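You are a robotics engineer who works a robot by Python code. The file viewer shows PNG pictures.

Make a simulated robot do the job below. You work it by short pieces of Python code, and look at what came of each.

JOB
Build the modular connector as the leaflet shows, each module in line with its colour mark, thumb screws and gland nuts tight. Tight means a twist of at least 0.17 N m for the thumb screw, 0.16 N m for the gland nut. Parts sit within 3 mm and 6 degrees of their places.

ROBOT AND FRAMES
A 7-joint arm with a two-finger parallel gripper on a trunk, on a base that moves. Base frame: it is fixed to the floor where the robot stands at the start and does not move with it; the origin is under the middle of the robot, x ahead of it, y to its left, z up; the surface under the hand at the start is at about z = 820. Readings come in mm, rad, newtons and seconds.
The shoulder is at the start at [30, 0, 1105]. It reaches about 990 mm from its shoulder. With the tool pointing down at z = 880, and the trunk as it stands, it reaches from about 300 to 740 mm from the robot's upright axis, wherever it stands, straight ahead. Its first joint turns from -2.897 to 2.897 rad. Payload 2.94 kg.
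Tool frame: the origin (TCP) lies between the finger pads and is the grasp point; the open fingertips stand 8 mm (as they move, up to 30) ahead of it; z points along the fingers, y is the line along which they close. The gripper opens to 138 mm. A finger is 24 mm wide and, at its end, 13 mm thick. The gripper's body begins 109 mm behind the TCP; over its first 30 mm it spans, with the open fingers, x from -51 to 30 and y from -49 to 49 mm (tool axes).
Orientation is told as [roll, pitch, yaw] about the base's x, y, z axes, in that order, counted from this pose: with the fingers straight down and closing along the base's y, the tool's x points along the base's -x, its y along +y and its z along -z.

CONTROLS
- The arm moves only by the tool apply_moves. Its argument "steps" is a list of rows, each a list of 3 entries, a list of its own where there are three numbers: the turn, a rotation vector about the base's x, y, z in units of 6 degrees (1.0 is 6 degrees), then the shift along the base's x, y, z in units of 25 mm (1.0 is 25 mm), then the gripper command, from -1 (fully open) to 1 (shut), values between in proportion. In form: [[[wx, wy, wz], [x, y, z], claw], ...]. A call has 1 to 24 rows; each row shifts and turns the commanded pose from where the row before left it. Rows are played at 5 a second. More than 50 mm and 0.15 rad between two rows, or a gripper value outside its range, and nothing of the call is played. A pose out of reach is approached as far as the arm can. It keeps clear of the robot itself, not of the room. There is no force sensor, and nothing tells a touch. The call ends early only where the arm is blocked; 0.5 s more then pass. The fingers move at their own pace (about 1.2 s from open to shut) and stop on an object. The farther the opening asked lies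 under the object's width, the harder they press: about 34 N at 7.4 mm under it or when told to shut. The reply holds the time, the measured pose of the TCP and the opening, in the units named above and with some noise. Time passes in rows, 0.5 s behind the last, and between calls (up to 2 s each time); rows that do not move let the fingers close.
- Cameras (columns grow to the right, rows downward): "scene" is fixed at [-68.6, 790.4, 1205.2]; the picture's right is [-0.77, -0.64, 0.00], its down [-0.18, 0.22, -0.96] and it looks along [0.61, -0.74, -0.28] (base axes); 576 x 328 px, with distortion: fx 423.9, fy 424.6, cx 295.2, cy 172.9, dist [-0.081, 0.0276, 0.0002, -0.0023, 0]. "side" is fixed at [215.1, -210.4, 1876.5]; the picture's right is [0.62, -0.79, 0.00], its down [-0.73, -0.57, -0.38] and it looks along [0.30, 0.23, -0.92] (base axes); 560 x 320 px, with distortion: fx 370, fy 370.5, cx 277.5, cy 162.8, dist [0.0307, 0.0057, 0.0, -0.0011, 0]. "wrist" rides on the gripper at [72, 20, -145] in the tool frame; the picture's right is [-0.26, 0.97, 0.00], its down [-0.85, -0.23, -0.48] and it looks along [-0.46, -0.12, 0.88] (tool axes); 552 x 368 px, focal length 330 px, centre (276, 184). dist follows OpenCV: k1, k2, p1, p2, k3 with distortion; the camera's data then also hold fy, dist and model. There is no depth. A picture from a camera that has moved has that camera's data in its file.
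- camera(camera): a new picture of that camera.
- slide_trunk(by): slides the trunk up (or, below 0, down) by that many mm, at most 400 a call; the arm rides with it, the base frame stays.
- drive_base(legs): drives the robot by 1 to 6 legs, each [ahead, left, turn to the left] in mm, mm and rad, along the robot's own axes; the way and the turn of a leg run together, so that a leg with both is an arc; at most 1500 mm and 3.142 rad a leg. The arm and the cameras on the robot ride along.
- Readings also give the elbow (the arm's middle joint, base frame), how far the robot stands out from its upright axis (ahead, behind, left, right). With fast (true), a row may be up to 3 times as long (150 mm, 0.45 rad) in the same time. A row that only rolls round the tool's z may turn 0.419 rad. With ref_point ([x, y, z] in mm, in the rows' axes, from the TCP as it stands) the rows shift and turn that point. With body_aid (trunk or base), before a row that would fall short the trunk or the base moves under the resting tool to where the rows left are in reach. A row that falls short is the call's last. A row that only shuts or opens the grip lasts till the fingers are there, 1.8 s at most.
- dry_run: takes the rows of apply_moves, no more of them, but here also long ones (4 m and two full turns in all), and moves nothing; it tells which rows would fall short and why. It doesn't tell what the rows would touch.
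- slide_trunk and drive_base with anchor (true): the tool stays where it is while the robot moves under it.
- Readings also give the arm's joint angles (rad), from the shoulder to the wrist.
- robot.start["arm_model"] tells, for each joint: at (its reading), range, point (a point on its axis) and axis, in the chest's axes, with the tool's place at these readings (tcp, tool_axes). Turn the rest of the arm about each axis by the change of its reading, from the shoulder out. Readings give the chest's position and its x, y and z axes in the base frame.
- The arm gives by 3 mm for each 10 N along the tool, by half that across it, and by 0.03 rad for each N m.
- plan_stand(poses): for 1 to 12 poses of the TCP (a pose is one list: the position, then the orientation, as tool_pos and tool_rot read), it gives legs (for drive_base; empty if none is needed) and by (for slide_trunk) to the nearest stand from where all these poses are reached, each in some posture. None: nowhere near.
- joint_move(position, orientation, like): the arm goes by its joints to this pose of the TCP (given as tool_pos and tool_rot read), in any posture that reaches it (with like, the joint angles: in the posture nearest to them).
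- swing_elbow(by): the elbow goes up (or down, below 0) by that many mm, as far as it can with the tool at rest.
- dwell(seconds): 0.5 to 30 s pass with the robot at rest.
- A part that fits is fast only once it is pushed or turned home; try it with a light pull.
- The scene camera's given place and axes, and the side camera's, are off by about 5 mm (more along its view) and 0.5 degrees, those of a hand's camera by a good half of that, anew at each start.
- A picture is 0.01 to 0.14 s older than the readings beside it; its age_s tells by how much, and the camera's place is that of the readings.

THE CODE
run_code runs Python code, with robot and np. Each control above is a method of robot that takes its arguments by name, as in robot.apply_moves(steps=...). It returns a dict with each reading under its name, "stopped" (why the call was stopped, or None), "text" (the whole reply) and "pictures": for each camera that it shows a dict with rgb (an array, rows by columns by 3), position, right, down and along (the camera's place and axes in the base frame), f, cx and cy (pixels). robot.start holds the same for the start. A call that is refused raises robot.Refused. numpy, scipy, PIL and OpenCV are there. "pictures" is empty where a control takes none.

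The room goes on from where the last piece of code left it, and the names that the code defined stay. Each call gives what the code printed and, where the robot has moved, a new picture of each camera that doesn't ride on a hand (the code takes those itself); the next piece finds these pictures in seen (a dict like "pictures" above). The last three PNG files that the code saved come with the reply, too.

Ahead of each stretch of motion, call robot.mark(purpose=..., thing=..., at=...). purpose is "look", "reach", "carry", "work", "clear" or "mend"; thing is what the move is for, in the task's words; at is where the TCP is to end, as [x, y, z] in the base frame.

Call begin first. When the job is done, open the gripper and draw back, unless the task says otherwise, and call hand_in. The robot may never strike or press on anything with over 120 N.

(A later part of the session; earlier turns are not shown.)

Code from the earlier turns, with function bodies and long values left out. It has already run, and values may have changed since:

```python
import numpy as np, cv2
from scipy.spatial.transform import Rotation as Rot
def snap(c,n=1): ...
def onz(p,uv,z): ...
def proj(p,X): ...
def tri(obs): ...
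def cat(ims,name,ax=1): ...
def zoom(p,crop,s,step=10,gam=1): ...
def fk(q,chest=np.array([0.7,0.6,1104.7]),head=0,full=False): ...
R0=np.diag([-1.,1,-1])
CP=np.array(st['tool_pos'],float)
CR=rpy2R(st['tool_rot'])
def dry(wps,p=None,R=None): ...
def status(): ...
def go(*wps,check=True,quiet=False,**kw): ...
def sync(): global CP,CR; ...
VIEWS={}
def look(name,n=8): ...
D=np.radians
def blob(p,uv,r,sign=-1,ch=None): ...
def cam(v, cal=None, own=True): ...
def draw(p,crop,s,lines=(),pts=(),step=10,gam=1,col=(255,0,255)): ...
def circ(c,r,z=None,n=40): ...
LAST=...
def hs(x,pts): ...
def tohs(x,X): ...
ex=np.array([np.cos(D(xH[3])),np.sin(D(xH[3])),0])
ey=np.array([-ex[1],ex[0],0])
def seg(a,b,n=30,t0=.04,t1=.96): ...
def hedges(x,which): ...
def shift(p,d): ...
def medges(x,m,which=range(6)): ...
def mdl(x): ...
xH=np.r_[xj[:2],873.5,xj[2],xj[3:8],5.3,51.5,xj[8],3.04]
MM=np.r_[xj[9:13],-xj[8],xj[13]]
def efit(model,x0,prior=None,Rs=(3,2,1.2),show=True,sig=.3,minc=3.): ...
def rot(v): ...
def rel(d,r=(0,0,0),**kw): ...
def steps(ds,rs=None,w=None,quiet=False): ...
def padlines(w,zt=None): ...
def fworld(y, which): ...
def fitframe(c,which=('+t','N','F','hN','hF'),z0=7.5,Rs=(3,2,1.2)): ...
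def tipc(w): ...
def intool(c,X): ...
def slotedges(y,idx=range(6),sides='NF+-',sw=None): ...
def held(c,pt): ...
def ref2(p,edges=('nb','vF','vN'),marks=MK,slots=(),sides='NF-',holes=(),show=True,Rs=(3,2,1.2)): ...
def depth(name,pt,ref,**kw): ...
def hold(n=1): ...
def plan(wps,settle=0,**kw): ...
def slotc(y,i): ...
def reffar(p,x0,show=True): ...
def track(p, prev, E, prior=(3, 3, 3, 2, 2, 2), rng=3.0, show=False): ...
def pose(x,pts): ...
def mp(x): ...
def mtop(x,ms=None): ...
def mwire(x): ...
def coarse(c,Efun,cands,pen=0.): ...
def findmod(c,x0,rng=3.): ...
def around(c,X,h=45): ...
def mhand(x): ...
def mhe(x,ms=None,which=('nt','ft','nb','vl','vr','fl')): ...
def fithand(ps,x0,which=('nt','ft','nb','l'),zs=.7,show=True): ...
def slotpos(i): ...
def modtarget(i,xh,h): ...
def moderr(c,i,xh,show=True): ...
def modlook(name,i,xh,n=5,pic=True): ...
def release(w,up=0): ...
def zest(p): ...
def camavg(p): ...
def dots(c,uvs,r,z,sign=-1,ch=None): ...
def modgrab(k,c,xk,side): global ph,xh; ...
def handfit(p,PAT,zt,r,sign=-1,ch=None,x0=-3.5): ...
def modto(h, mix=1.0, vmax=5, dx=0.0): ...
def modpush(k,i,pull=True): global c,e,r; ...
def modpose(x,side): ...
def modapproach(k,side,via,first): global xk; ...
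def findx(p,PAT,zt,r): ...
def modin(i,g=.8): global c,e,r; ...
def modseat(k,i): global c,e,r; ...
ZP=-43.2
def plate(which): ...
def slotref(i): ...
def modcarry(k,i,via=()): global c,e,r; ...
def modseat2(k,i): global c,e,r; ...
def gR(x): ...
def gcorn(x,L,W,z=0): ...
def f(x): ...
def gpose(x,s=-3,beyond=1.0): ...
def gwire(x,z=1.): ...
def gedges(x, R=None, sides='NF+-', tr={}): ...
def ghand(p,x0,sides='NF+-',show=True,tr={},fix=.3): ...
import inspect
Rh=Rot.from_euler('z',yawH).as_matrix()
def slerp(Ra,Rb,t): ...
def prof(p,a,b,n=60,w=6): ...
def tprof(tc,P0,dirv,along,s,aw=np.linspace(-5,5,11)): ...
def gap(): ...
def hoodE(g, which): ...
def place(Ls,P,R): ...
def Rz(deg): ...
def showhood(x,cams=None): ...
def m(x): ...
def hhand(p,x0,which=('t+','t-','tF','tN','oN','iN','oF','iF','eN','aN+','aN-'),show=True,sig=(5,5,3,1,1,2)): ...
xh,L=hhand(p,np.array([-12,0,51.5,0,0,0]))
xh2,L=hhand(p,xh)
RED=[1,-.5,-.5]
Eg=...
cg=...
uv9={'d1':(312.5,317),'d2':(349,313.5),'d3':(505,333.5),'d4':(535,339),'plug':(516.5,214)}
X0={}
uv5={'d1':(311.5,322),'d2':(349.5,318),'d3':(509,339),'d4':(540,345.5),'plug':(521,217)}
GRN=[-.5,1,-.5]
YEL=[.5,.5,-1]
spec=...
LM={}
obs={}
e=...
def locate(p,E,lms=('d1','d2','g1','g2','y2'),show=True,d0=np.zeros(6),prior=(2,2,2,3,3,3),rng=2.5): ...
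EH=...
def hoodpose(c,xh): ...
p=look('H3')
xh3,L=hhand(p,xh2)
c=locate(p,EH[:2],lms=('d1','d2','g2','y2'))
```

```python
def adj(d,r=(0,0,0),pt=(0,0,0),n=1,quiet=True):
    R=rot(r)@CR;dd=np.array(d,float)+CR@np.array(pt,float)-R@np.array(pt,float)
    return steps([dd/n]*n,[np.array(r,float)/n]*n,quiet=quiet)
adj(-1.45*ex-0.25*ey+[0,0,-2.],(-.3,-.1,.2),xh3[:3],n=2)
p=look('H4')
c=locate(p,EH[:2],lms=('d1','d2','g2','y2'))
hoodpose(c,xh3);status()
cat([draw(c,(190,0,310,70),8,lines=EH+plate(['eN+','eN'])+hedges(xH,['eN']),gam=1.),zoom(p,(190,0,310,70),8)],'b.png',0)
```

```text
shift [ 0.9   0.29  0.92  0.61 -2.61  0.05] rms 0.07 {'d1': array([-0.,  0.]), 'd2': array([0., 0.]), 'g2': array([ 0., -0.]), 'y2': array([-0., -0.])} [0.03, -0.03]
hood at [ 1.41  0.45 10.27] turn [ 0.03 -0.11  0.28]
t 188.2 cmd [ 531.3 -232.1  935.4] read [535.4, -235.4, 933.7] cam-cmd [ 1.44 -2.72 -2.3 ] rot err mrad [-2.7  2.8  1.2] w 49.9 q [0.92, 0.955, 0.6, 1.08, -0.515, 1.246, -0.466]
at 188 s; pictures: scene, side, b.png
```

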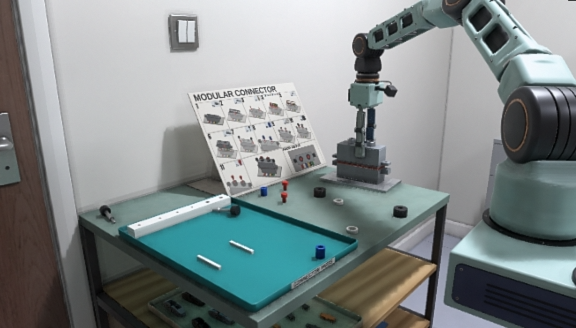

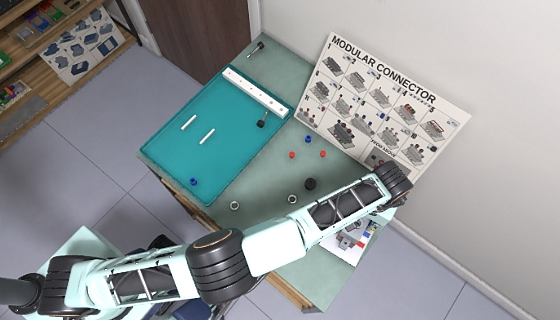

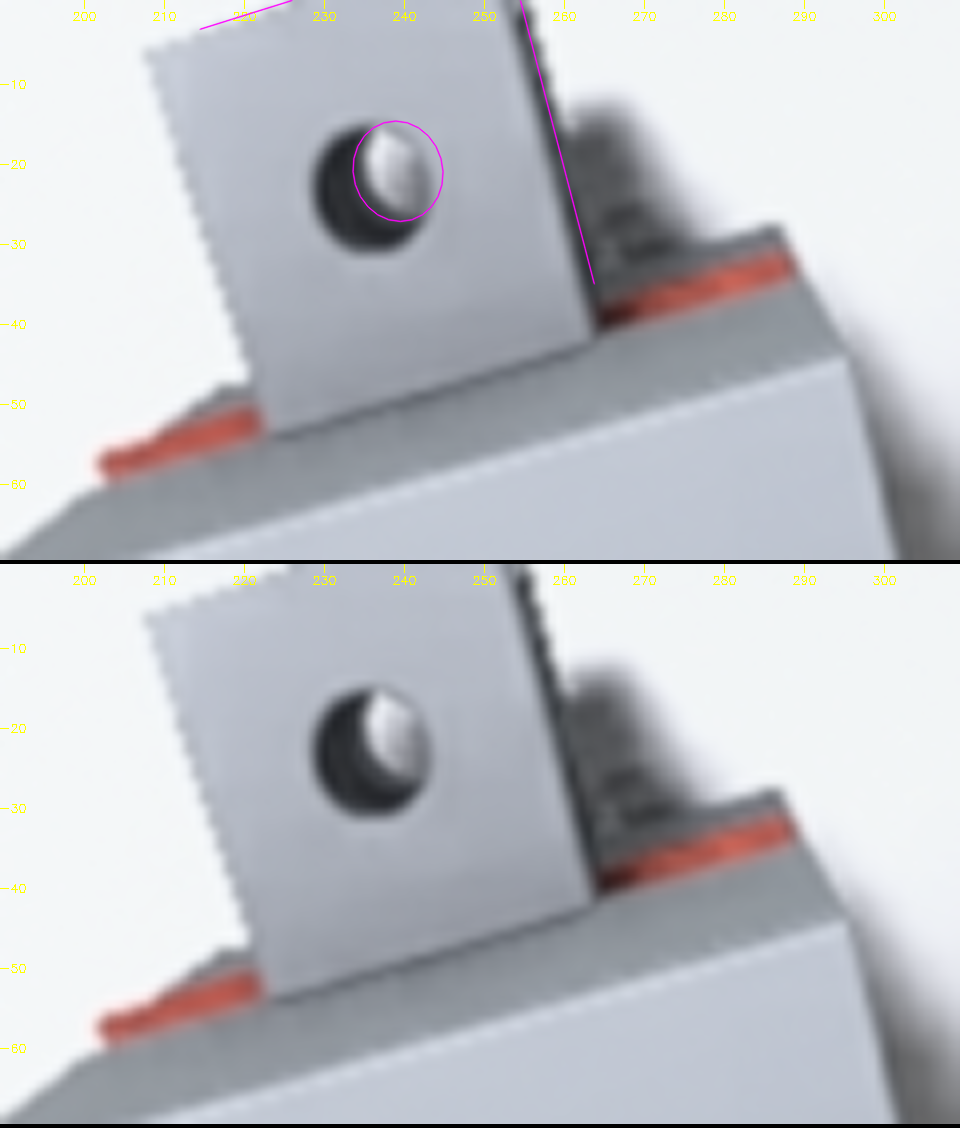

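```python
adj(-1.35*ex-0.6*ey+[0,0,-1.],(0,0.05,-.15),xh3[:3],n=1)
p=look('H5')
c=locate(p,EH[:2],lms=('d1','d2','g2','y2'))
hoodpose(c,xh3);status()
cat([zoom(p,(190,0,310,70),8)],'b.png',0)
```

```text
shift [-1.06  0.59  0.85 -0.13 -1.89 -0.46] rms 0.08 {'d1': array([-0. ,  0.1]), 'd2': array([-0., -0.]), 'g2': array([ 0., -0.]), 'y2': array([ 0., -0.])} [0.02, -0.03]
hood at [ 0.66 -0.38  9.07] turn [ 0.09 -0.08  0.26]
t 188.6 cmd [ 530.  -232.8  934.4] read [534.3, -236.4, 932.8] cam-cmd [ 4.01 -3.26 -2.42] rot err mrad [-1.1  1.8  3.9] w 49.9 q [0.922, 0.956, 0.6, 1.08, -0.515, 1.246, -0.468]
at 189 s; pictures: scene, side, b.png
```

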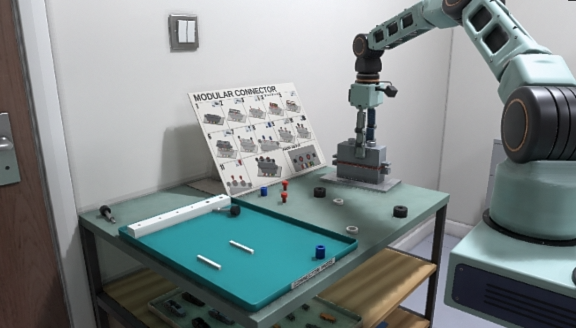

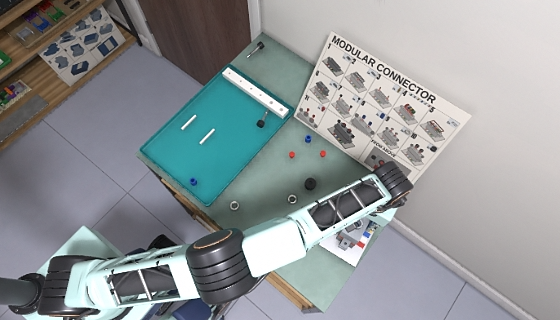

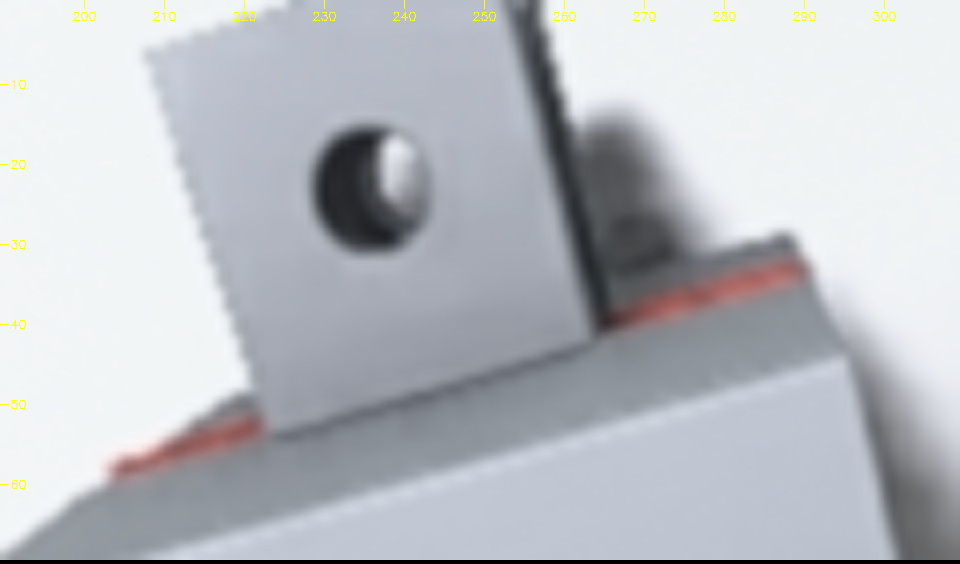

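```python
adj(-0.65*ex+0.1*ey+[0,0,-.4],(0,0,-.17),xh3[:3],n=1)
steps([[0,0,-1.4],[0,0,-1.4]],quiet=True)
p=look('H6')
xh6,L=hhand(p,xh3)
c=locate(p,EH[:2],lms=('d1','d2','g2','y2'))
hoodpose(c,xh6);status()
cat([zoom(p,(190,0,310,70),8)],'b.png',0)
```

```text
x [-12.01   0.37  49.91  -0.44  -0.08  -0.08] n 262 rms 0.51 bad edges [(2, 0.67), (4, 0.52), (5, -0.51), (8, -1.04)]
shift [-1.4   1.6   0.32  0.8  -1.04  0.47] rms 0.1 {'d1': array([-0.,  0.]), 'd2': array([-0., -0.]), 'g2': array([ 0., -0.]), 'y2': array([-0., -0.])} [0.01, -0.03]
hood at [-1.01  0.03  5.15] turn [ 0.33  0.29 -0.15]
t 189.8 cmd [ 529.4 -232.8  931.2] read [532.9, -235.1, 928.0] cam-cmd [ 3.69 -4.15 -2.89] rot err mrad [-1.3  2.9 -2.4] w 49.9 q [0.923, 0.958, 0.595, 1.089, -0.513, 1.237, -0.459]
at 190 s; pictures: scene, side, b.png
```

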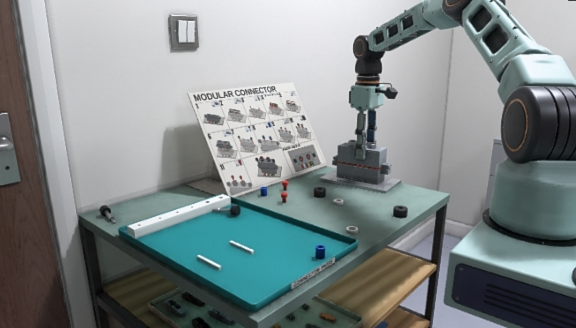

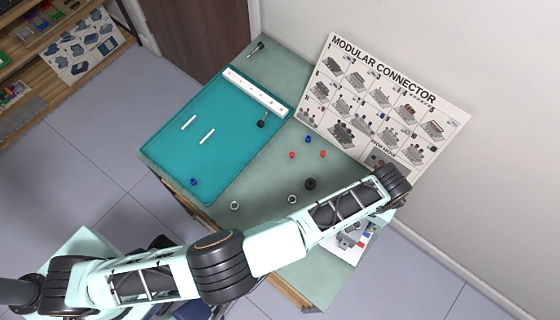

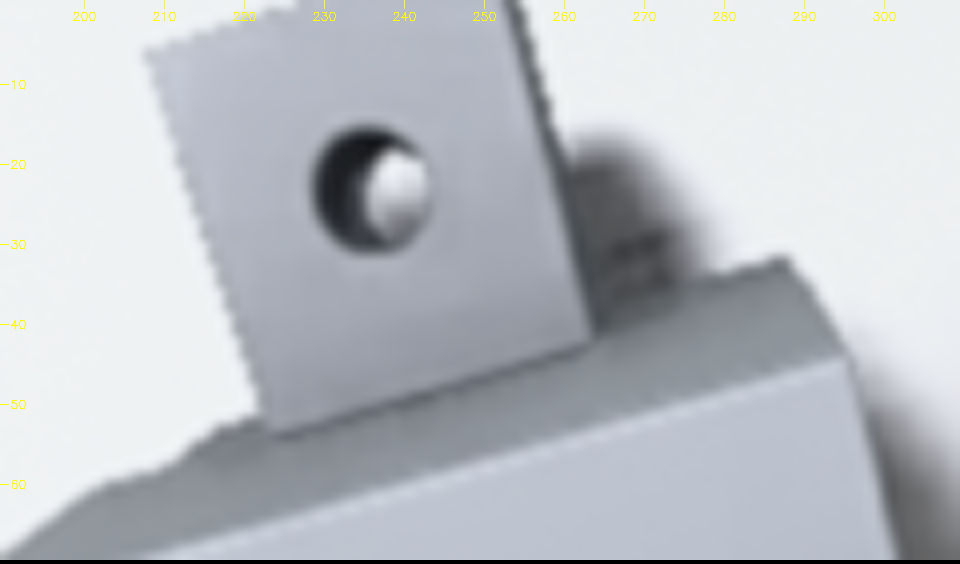

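```python
robot.mark(purpose='work',thing='hood',at=[float(v) for v in CP+[0,0,-6]])
adj(0.7*ex+[0,0,-1.5],(-.15,-.15,0),xh6[:3],n=1)
steps([[0,0,-2],[0,0,-2]],quiet=True)
p=look('H7')
xh7,L=hhand(p,xh6)
c=locate(p,EH[:2],lms=('d1','d2','g2','y2'))
hoodpose(c,xh7);status()
cat([zoom(p,(190,0,310,70),8),zoom(snap('scene',6),(320,130,410,200),8)],'b.png',1)
```

```text
x [-12.     0.41  49.91  -0.48  -0.07  -0.08] n 261 rms 0.53 bad edges [(2, 0.63), (4, 0.46), (5, -0.49), (8, -0.93)]
shift [-2.03  0.41  0.68  0.41  1.03 -0.64] rms 0.09 {'d1': array([-0.,  0.]), 'd2': array([ 0., -0.]), 'g2': array([0., 0.]), 'y2': array([-0., -0.])} [-0.0, -0.02]
hood at [-0.75 -0.2   3.19] turn [ 0.47 -0.16 -0.08]
t 191.0 cmd [ 529.9 -232.6  925.7] read [530.4, -235.7, 925.3] cam-cmd [ 3.67 -3.54  0.22] rot err mrad [ 4.3 -4.3 -0.1] w 49.9 q [0.929, 0.958, 0.597, 1.096, -0.511, 1.225, -0.463]
at 191 s; pictures: scene, side, b.png
```

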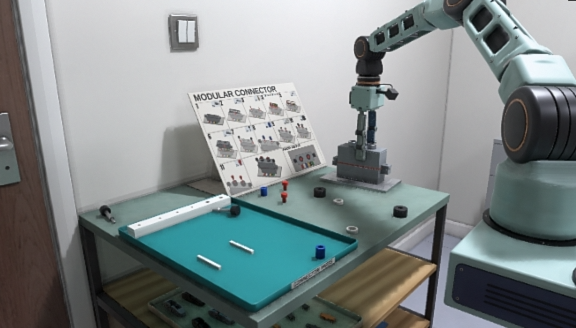

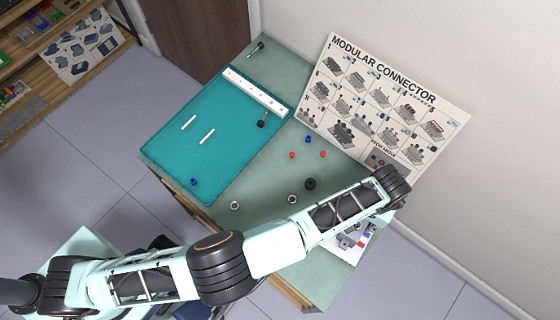

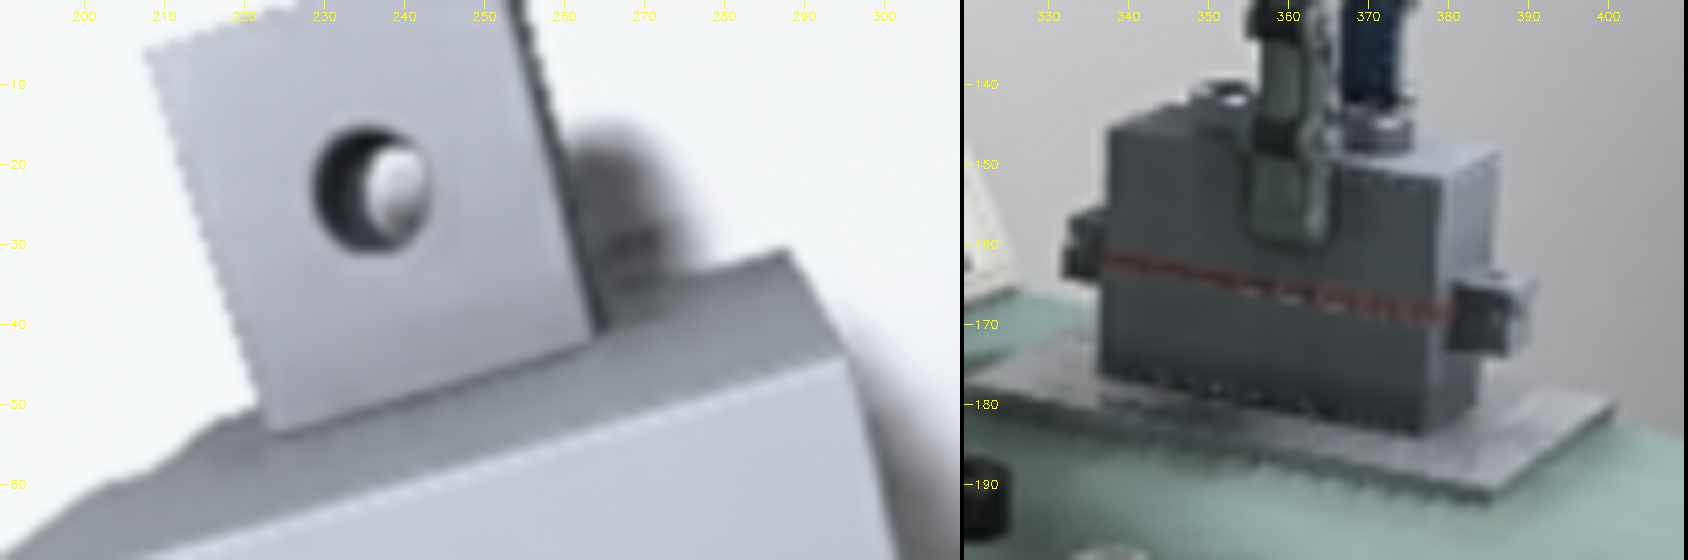

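```python
steps([[0,0,3.0],0.9*ex+0.1*ey,[0,0,-1.5]],quiet=True)
p=look('H8')
xh8,L=hhand(p,xh7)
c=locate(p,EH[:2],lms=('d1','d2','g2','y2'))
hoodpose(c,xh8);status()
cat([zoom(p,(215,5,260,45),16),draw(c,(215,5,260,45),16,lines=hedges(xH,['eN'])+[L_-[0,0,10] for L_ in hedges(xH,['eN'])])],'b.png',1)
```

```text
x [-12.63   0.25  50.22  -0.27  -0.65  -0.07] n 266 rms 0.52 bad edges [(2, 1.17), (4, 0.47), (5, -0.83), (8, -0.62)]
shift [ 0.27  1.49 -0.59  2.3  -1.07 -0.36] rms 0.08 {'d1': array([ 0., -0.]), 'd2': array([-0., -0.]), 'g2': array([0., 0.]), 'y2': array([-0.,  0.])} [-0.0, -0.04]
hood at [-0.19  0.84  3.34] turn [ 0.12 -0.41 -0.17]
t 191.8 cmd [ 530.8 -232.4  927.2] read [533.2, -234.2, 926.9] cam-cmd [ 0.58 -3.46  0.53] rot err mrad [-0.5  3.3 -1.7] w 49.9 q [0.923, 0.956, 0.595, 1.096, -0.511, 1.229, -0.457]
at 192 s; pictures: scene, side, b.png
```

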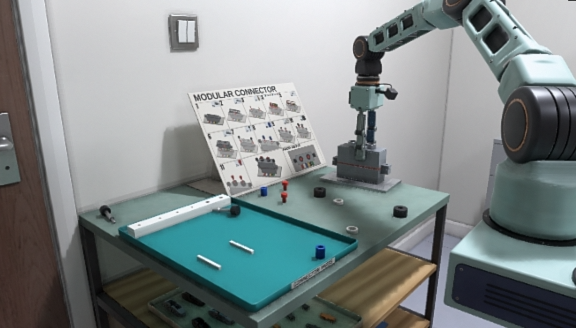

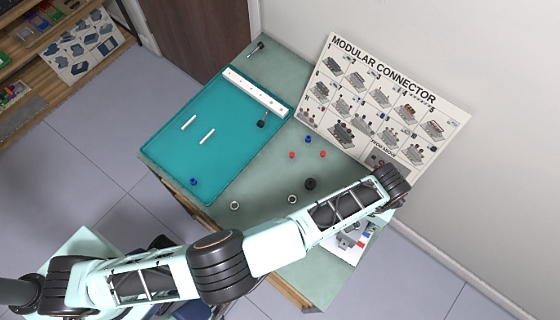

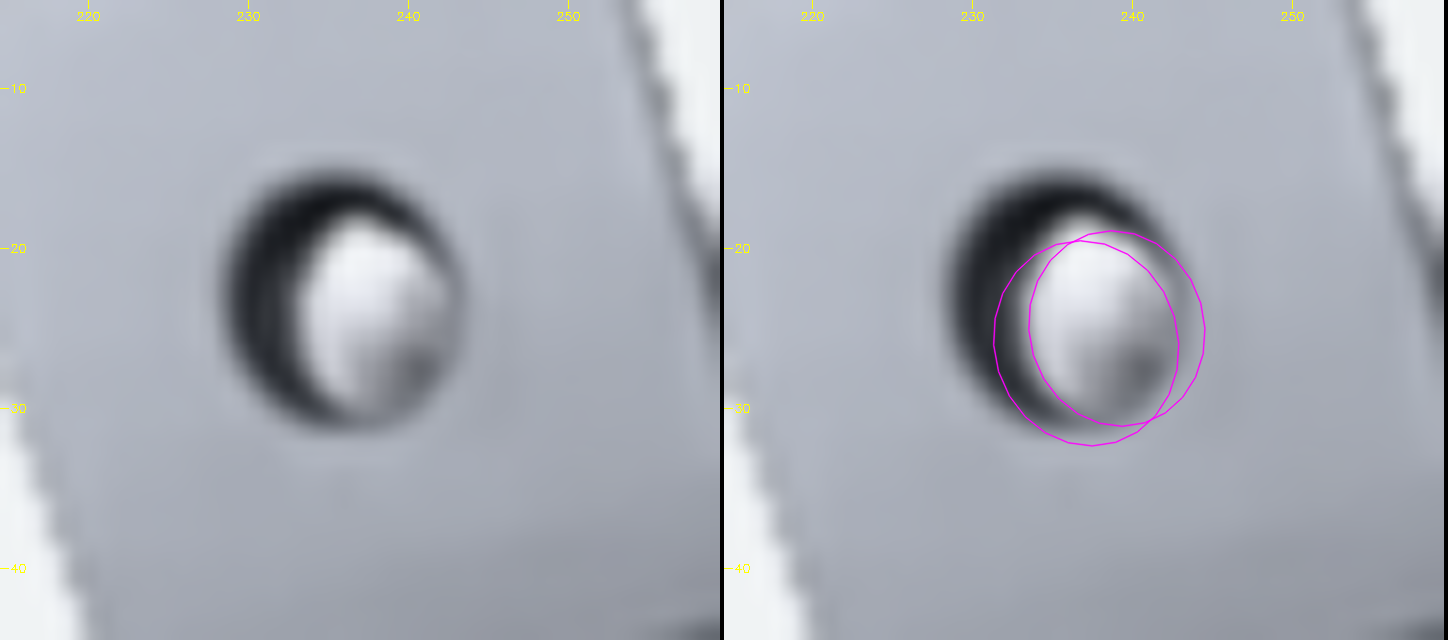

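```python
def cfit(c,X,r,z=None,Rs=(2.5,1.5,1.2),arc=None,rsig=.3,show=False):
    X=np.array(X,float);x0=np.r_[X[:2],r]
    def mm(x):
        L=circ([x[0],x[1],X[2]],x[2],n=48)
        return [(c,L if arc is None else L[arc[0]:arc[1]])]
    x=efit(mm,x0,lambda x:(x-x0)/[5,5,rsig],Rs=Rs,show=show);return np.r_[x[:2],X[2]],x[2]
def hoodoff(c,zb=3.2):
    o=[]
    for (xx,z,r) in ((-78,zb+7.8,3.7),(-30,zb+61.6,13),(30,zb+61.6,13)):
        X,rr=cfit(c,hs(xH,[[xx,0,z]])[0],r,Rs=(4,2.5,1.5,1.2));o.append(tohs(xH,X)[:2]-[xx,0]);print(xx,o[-1].round(2),round(rr,2),round(efit.rms,2))
    return o
for k in ('H7','H8'):
    c=locate(VIEWS[k],EH[:2],lms=('d1','d2','g2','y2'),show=False);hoodoff(c)
```

```text
-78 [-1.33 -0.15] 3.52 0.31
-30 [-1.01 -0.27] 12.66 0.33
30 [-0.93 -0.71] 13.02 0.24
-78 [-1.28  1.15] 3.63 0.16
-30 [-0.47  1.01] 12.71 0.33
30 [-0.43  0.55] 13.04 0.25
at 192 s; pictures: none, as the robot has not moved
```

```python
steps([[0,0,1.2]+0.65*ex-1.0*ey],[[0,0,.15]],quiet=True)
p=look('H9')
c=locate(p,EH[:2],lms=('d1','d2','g2','y2'));hoodoff(c);hoodpose(c,xh3);status()
cat([zoom(p,(215,5,260,45),16),draw(c,(215,5,260,45),16,lines=hedges(xH,['eN'])+[L_-[0,0,10] for L_ in hedges(xH,['eN'])])],'b.png',1)
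```

```text
shift [-1.15  0.91 -1.    0.4  -0.64 -1.05] rms 0.08 {'d1': array([-0.,  0.]), 'd2': array([-0.,  0.]), 'g2': array([-0., -0.]), 'y2': array([ 0., -0.])} [0.0, -0.05]
-78 [-1.    0.57] 3.6 0.36
-30 [-0.02  0.37] 12.72 0.33
30 [ 0.01 -0.03] 13.04 0.26
hood at [-0.16  0.35  3.41] turn [ 0.25 -0.04 -0.18]
t 192.2 cmd [ 531.6 -233.3  928.4] read [533.1, -234.3, 926.9] cam-cmd [ 1.71 -2.51 -0.2 ] rot err mrad [ 3.7  4.2 -2.8] w 49.9 q [0.922, 0.96, 0.595, 1.087, -0.511, 1.236, -0.461]
at 192 s; pictures: scene, side, b.png
```

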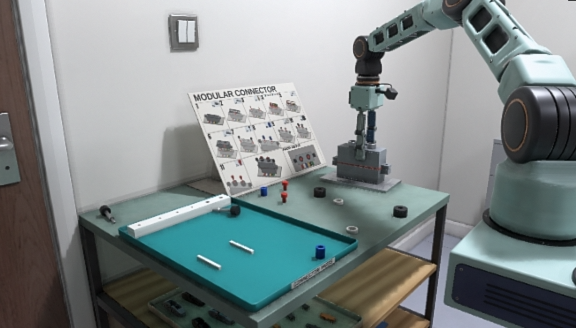

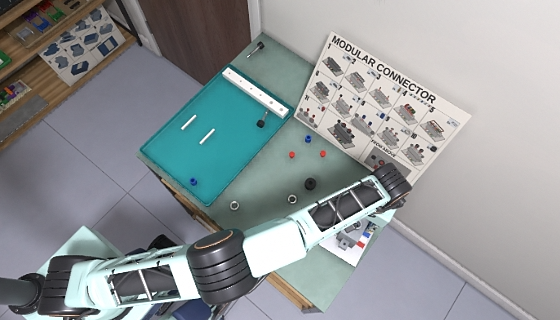

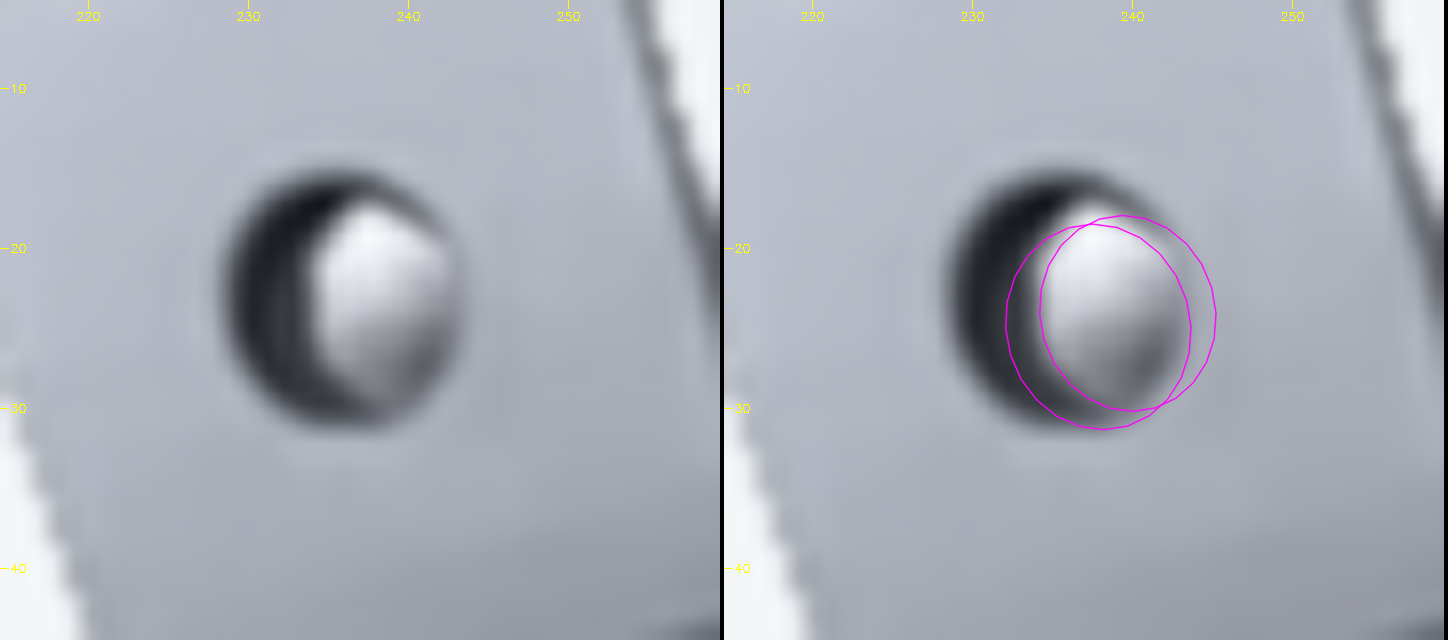

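```python
def views_of(X,m=15):
    o=[]
    for k in VIEWS:
        cc=cam(k);uv=proj(cc,X)[0];d=np.dot(np.array(X)-np.array(cc['position']),cc['along']);h,w=cc['rgb'].shape[:2]
        if d>0 and m<uv[0]<w-m and m<uv[1]<h-m: o.append((k,uv.round(0),round(d)))
    return o
print(views_of([655,192,832]));print(views_of([840,382,830]))
ims=[]
for k in ('W0','W1','W2','G4','G0'):
    cc=cam(k);d=np.dot(np.array([655,192,832])-np.array(cc['position']),cc['along']);h=40*330/d
    ims.append(zoom(cc,around(cc,[655,192,832],h),240/h,gam=.7))
cat([cat(ims[:3],None),cat(ims[3:],None)],'a.png',0)
ims=[]
for k in ('W0','W1','H0','H1'):
    cc=cam(k);d=np.dot(np.array([840,382,830])-np.array(cc['position']),cc['along']);h=40*330/d
    ims.append(zoom(cc,around(cc,[840,382,830],h),240/h,gam=.7))
cat([cat(ims[:2],None),cat(ims[2:],None)],'b.png',0)
```

```text
[('W0', array([317., 261.]), 523), ('W1', array([336., 215.]), 482), ('W2', array([110., 190.]), 304), ('S', array([221., 214.]), 991), ('D', array([262., 116.]), 1191), ('W7', array([241., 336.]), 544), ('W16', array([152., 278.]), 271), ('W17', array([143., 310.]), 245), ('W18', array([143., 309.]), 245), ('W35', array([162., 337.]), 316), ('Ablack', array([339., 241.]), 261), ('Gblack', array([344., 265.]), 234), ('Ayellow', array([526., 238.]), 264), ('Ared', array([ 93., 341.]), 322)]
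[('W0', array([442., 316.]), 587), ('W1', array([472.,  47.]), 375), ('S', array([105., 219.]), 965), ('D', array([253.,  50.]), 1293), ('W6', array([406.,  93.]), 304), ('G4', array([ 85., 351.]), 405), ('H0', array([ 83., 251.]), 293), ('H1', array([ 60., 303.]), 257)]
at 192 s; pictures: a.png, b.png
```

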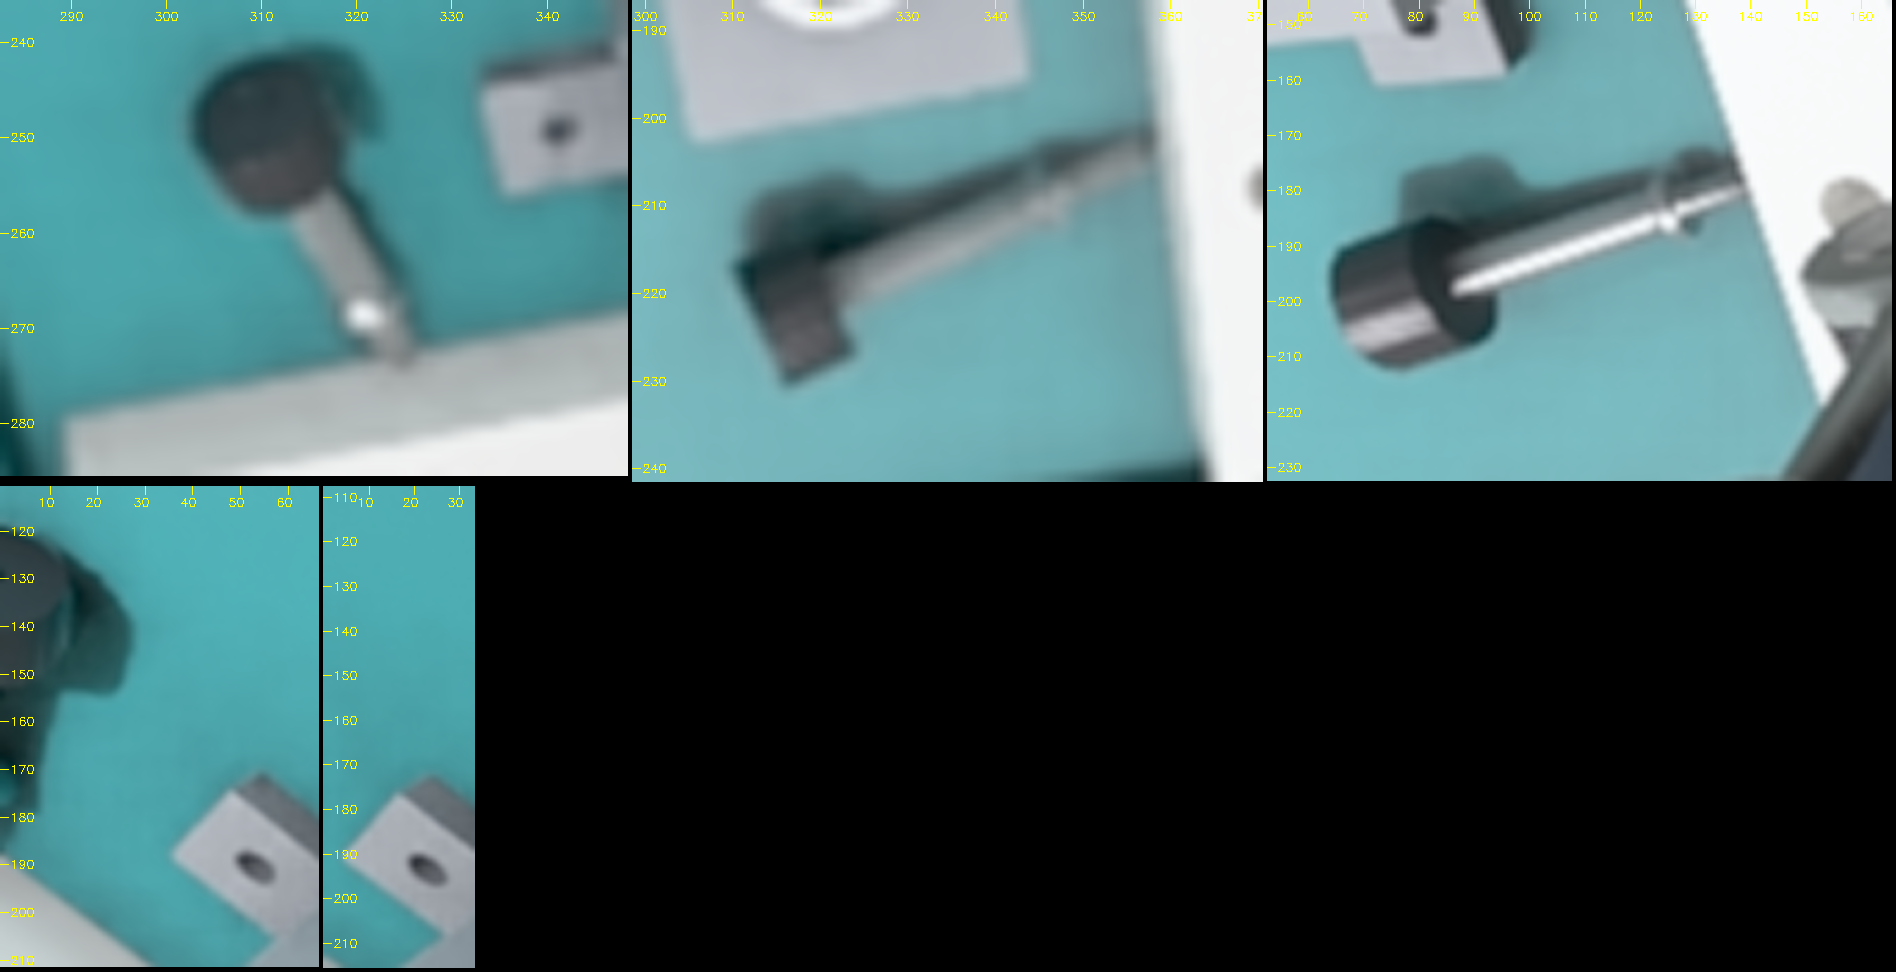

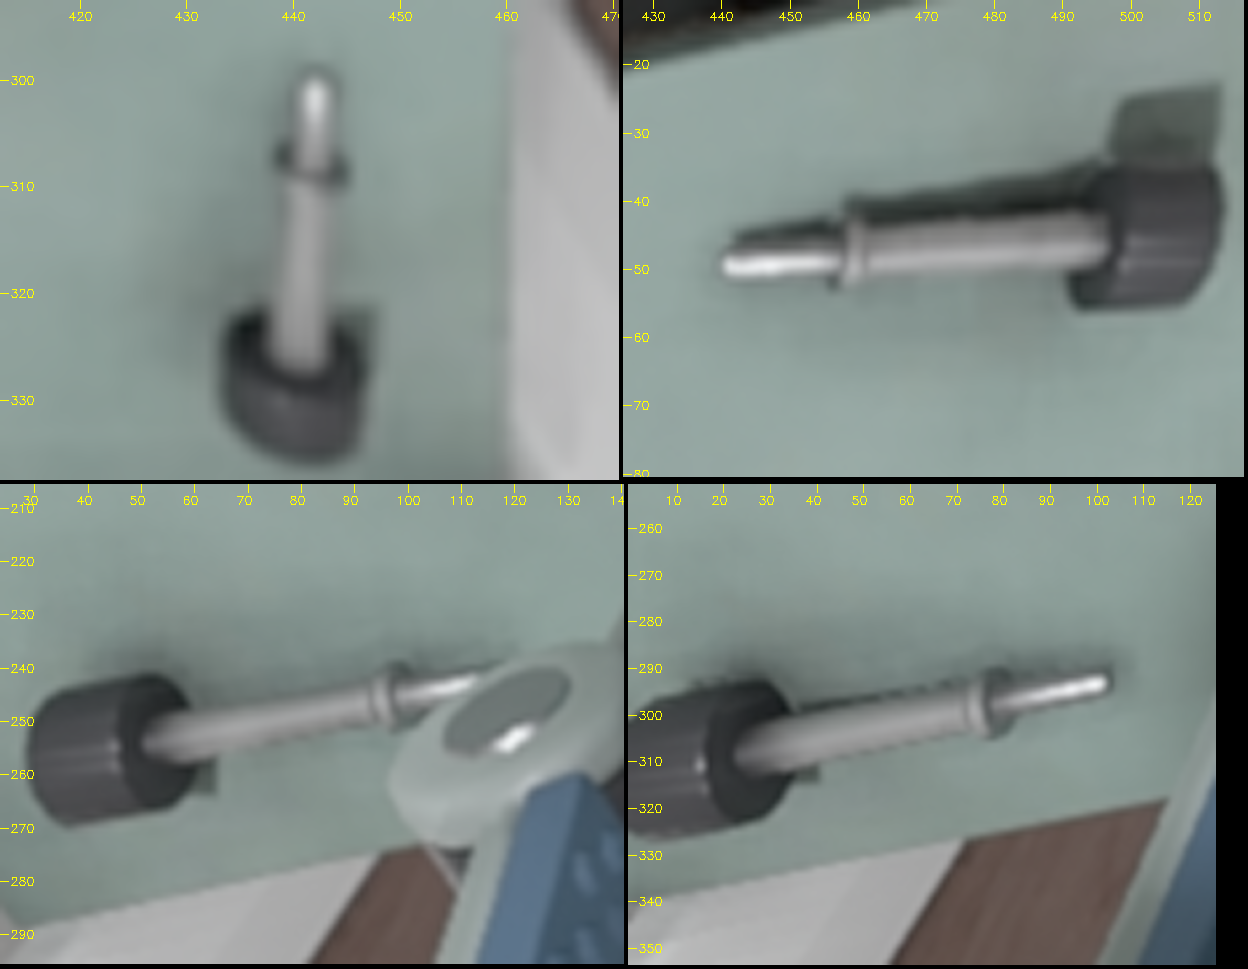

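```python
def perp(a):
    u=np.cross(a,[0,0,1.]) if abs(a[2])<.9 else np.cross(a,[0,1.,0]);u/=np.linalg.norm(u);return u,np.cross(a,u)
def sil(c,A,a,s0,s1,r,n=10,sides=(1,-1)):
    v=np.array(c['position'])-A;v=v-a*(v@a);d=np.linalg.norm(v);v/=d;w=np.cross(a,v);k=r/d
    return [seg(A+a*s0+r*(k*v+sg*np.sqrt(1-k*k)*w),A+a*s1+r*(k*v+sg*np.sqrt(1-k*k)*w),n,.1,.9) for sg in sides]
def arcv(c,A,a,s,r,t0=-80,t1=80,n=14):
    # arc of the circle at s, angle 0 toward the camera
    v=np.array(c['position'])-A;v=v-a*(v@a);v/=np.linalg.norm(v);w=np.cross(a,v);t=D(np.linspace(t0,t1,n))[:,None]
    return A+a*s+r*(np.cos(t)*v+np.sin(t)*w)
def axis(az,el): return np.array([np.cos(D(az))*np.cos(D(el)),np.sin(D(az))*np.cos(D(el)),np.sin(D(el))])
def screwE(c,A,a,g,parts='hTBsct'):
    rh,lh,rs,s1,rc,s2,rt,L=g;o=[]
    front=(np.array(c['position'])-(A+a*lh))@a>0   # camera sees the head's underside
    top=(np.array(c['position'])-A)@a<0
    if 'h' in parts: o+=sil(c,A,a,0,lh,rh,8)
    if 'T' in parts: o+=[arcv(c,A,a,0,rh,100,260) if top else arcv(c,A,a,0,rh)]
    if 'B' in parts: o+=([arcv(c,A,a,lh,rh,100,140,5),arcv(c,A,a,lh,rh,220,260,5)] if front else [arcv(c,A,a,lh,rh)])
    if 's' in parts: o+=sil(c,A,a,lh+14,s1-3,rs,14)
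    if 'c' in parts: o+=[arcv(c,A,a,s1,rc,-70,70,8),arcv(c,A,a,s2,rc,-70,70,8)]
    if 't' in parts: o+=sil(c,A,a,s2+5,L,rt,8)
    if 'e' in parts: o+=[arcv(c,A,a,L,rt,-50,50,5)]
    return o
gS=np.array([12,16,4,58,5.5,61,2.5,80.])
c1,c2=cam('W1'),cam('H1');c0=cam('H0');cw=cam('W0')
print(tri([(c1,(440.5,49.5)),(c2,(103,293)),(cw,(442,299))]))
print(tri([(c1,(459.5,48)),(c2,(77,297)),(c0,(97,245)),(cw,(441.7,308))]))
print(tri([(c1,(494,45)),(c2,(25,308.5)),(c0,(52,254)),(cw,(440.7,326))]))
```

```text
(array([807.79862768, 386.19535684, 822.68231614]), [array([-0.3, -0.3]), array([ 1.2, -1.6]), array([0.4, 0.9])])
(array([828.76101823, 383.32344133, 824.24299279]), [array([-0. , -0.5]), array([ 0.7, -1.3]), array([1.2, 0.4]), array([-0.2,  1. ])])
(array([865.35215995, 377.44790321, 831.49477801]), [array([1.9, 0.6]), array([ 2. , -1.5]), array([2.2, 0.7]), array([-0.2,  0.4])])
at 192 s; pictures: none, as the robot has not moved
```

```python
cs={'W1':cam('W1'),'H0':cc0} if False else {k:cam(k) for k in ('W1','H0','H1','W0','W6','W2','W16','W17','Ablack','Gblack')}
VS={'W1':'hTBsct','H0':'hTBsc','H1':'hBsct','W0':'hTBst'}
def m(x):
    o=[]
    for i,k in enumerate(VS):
        c=shift(cs[k],x[13+6*i:19+6*i]);o+=[(c,L) for L in screwE(c,x[:3],axis(x[3],x[4]),x[5:13],VS[k])]
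    return o
x1=np.r_[880.5,375.2,834,171.3,-9,12,16,3.8,50,5.5,53,2.5,74,np.zeros(24)]
x=efit(m,x1,lambda x:(x-x1)/np.r_[5,5,3,3,3,2,3,1,4,1,4,.5,4,[1,1,1,2,2,2]*4],Rs=(3,2.5,1.5,1.2))
xS2=x[:13].copy()
ims=[]
for i,k in enumerate(VS):
    c=shift(cs[k],x[13+6*i:19+6*i]);d=np.dot(np.array([840,382,830])-np.array(c['position']),c['along']);h=40*330/d
    ims.append(draw(c,around(c,[845,382,830],h),240/h,lines=screwE(c,x[:3],axis(x[3],x[4]),x[5:13],VS[k]+'e'),gam=.7))
cat([cat(ims[:2],None),cat(ims[2:],None)],'b.png',0)
ims=[]
for k in ('W16','W17','W35','Ablack','Gblack','Ayellow'):
    cc=cam(k);d=np.dot(np.array([655,192,832])-np.array(cc['position']),cc['along']);h=42*330/d
    ims.append(zoom(cc,around(cc,[655,192,832],h),230/h,gam=.7))
cat([cat(ims[:3],None),cat(ims[3:],None)],'a.png',0)
```

```text
x [877.59 374.67 833.9  171.64  -7.17  11.41  13.3    2.25  52.09   5.68  54.05   1.39  74.    -0.04  -0.57   0.4   -0.68  -0.37  -0.36  -0.63   0.69   0.08
   0.35   0.22   0.26   0.56   0.16  -1.13  -0.43   0.69   0.62   0.23  -0.26   0.65   0.24  -1.45  -1.04] n 337 rms 0.39 bad edges [(0, 1.18), (5, 1.36), (16, 0.57), (17, -0.47), (21, 0.42), (24, -0.43), (25, 0.36), (28, 0.91), (34, 0.41)]
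at 192 s; pictures: b.png, a.png
```

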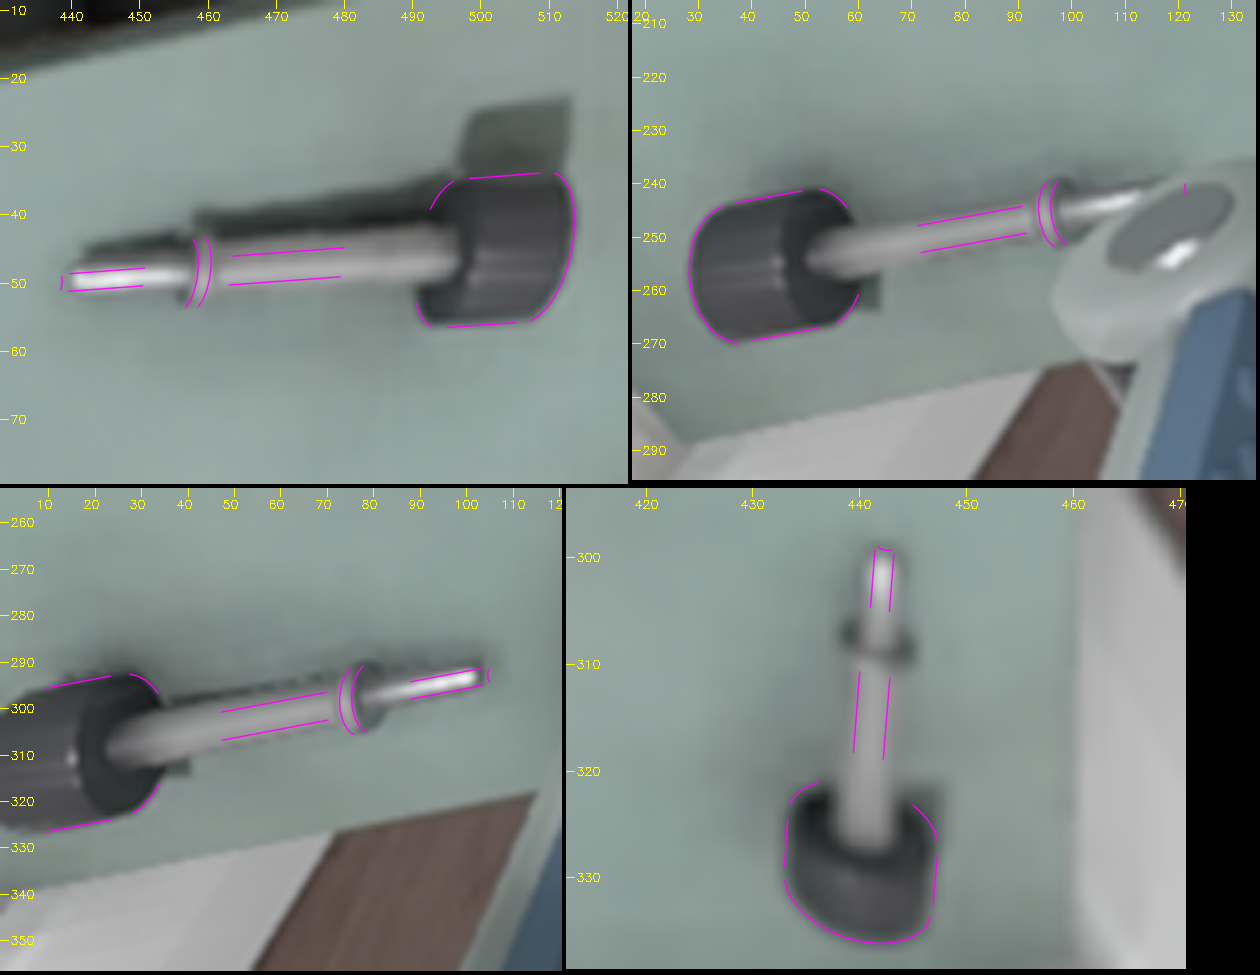

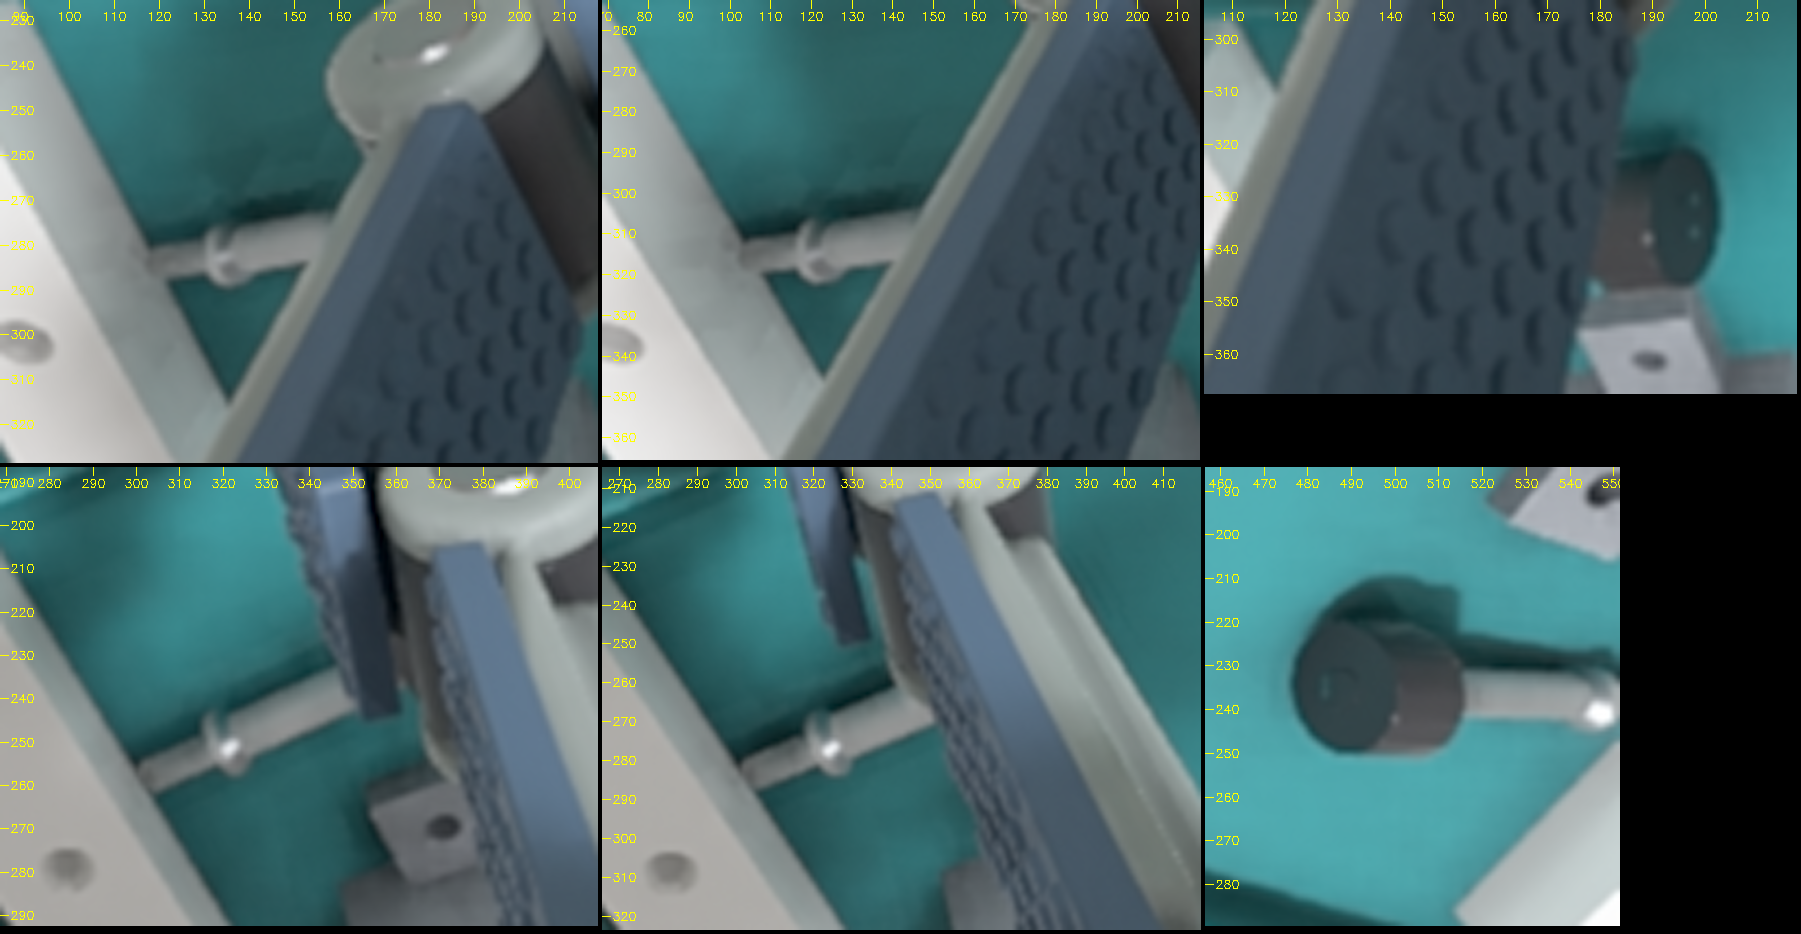

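```python
gS=np.array([11.45,13.5,4.,52,5.7,54.5,2.75,72.5])
cs={k:cam(k) for k in ('W0','W1','W2','Ayellow','Ablack')}
print(tri([(cs['W2'],(87.5,196.5)),(cs['W1'],(321,220.5))]), tri([(cs['W2'],(125.5,183)),(cs['W1'],(346,209.3)),(cs['Ablack'],(321,250)),(cs['Ayellow'],(547,239))]))
VS={'W1':'hTB','W2':'hTBc','Ayellow':'hTB','W0':'hT','Ablack':'t'}
def m(x):
    o=[]
    for i,k in enumerate(VS):
        c=shift(cs[k],x[5+6*i:11+6*i]);o+=[(c,L) for L in screwE(c,x[:3],axis(x[3],x[4]),gS,VS[k])]
    return o
x1=np.r_[618,187,837,8,-8,np.zeros(30)]
x=efit(m,x1,lambda x:(x-x1)/np.r_[5,5,2,3,1,[1,1,1,2,2,2]*5],Rs=(3,2.5,1.5,1.2))
xS1=x[:5].copy()
ims=[]
for i,k in enumerate(VS):
    c=shift(cs[k],x[5+6*i:11+6*i]);d=np.dot(np.array([655,192,832])-np.array(c['position']),c['along']);h=40*330/d
    ims.append(draw(c,around(c,[650,192,832],h),230/h,lines=screwE(c,x[:3],axis(x[3],x[4]),gS,'hTBscte'),gam=.7))
VIEWS['Dn']=snap('side',8);c=cam('Dn');ims.append(draw(c,around(c,[650,192,832],16),14,lines=screwE(c,x[:3],axis(x[3],x[4]),gS,'hTBscte'),gam=.7))
cat([cat(ims[:3],None),cat(ims[3:],None)],'a.png',0)
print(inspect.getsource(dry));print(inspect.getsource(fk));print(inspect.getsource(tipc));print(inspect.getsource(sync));print(LAST['text'])
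```

```text
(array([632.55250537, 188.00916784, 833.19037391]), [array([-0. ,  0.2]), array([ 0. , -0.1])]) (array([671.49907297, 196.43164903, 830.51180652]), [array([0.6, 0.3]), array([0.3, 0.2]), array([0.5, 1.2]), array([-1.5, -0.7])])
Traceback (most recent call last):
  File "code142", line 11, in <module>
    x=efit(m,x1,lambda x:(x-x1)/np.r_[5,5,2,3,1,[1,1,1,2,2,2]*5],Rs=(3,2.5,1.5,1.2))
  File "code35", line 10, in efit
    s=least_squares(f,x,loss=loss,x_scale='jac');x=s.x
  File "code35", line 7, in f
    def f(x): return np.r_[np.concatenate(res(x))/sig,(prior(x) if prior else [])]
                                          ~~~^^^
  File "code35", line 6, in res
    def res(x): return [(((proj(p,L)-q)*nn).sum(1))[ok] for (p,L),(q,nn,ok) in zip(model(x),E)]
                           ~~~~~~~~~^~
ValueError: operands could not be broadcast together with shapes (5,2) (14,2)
at 192 s; pictures: none, as the robot has not moved
```

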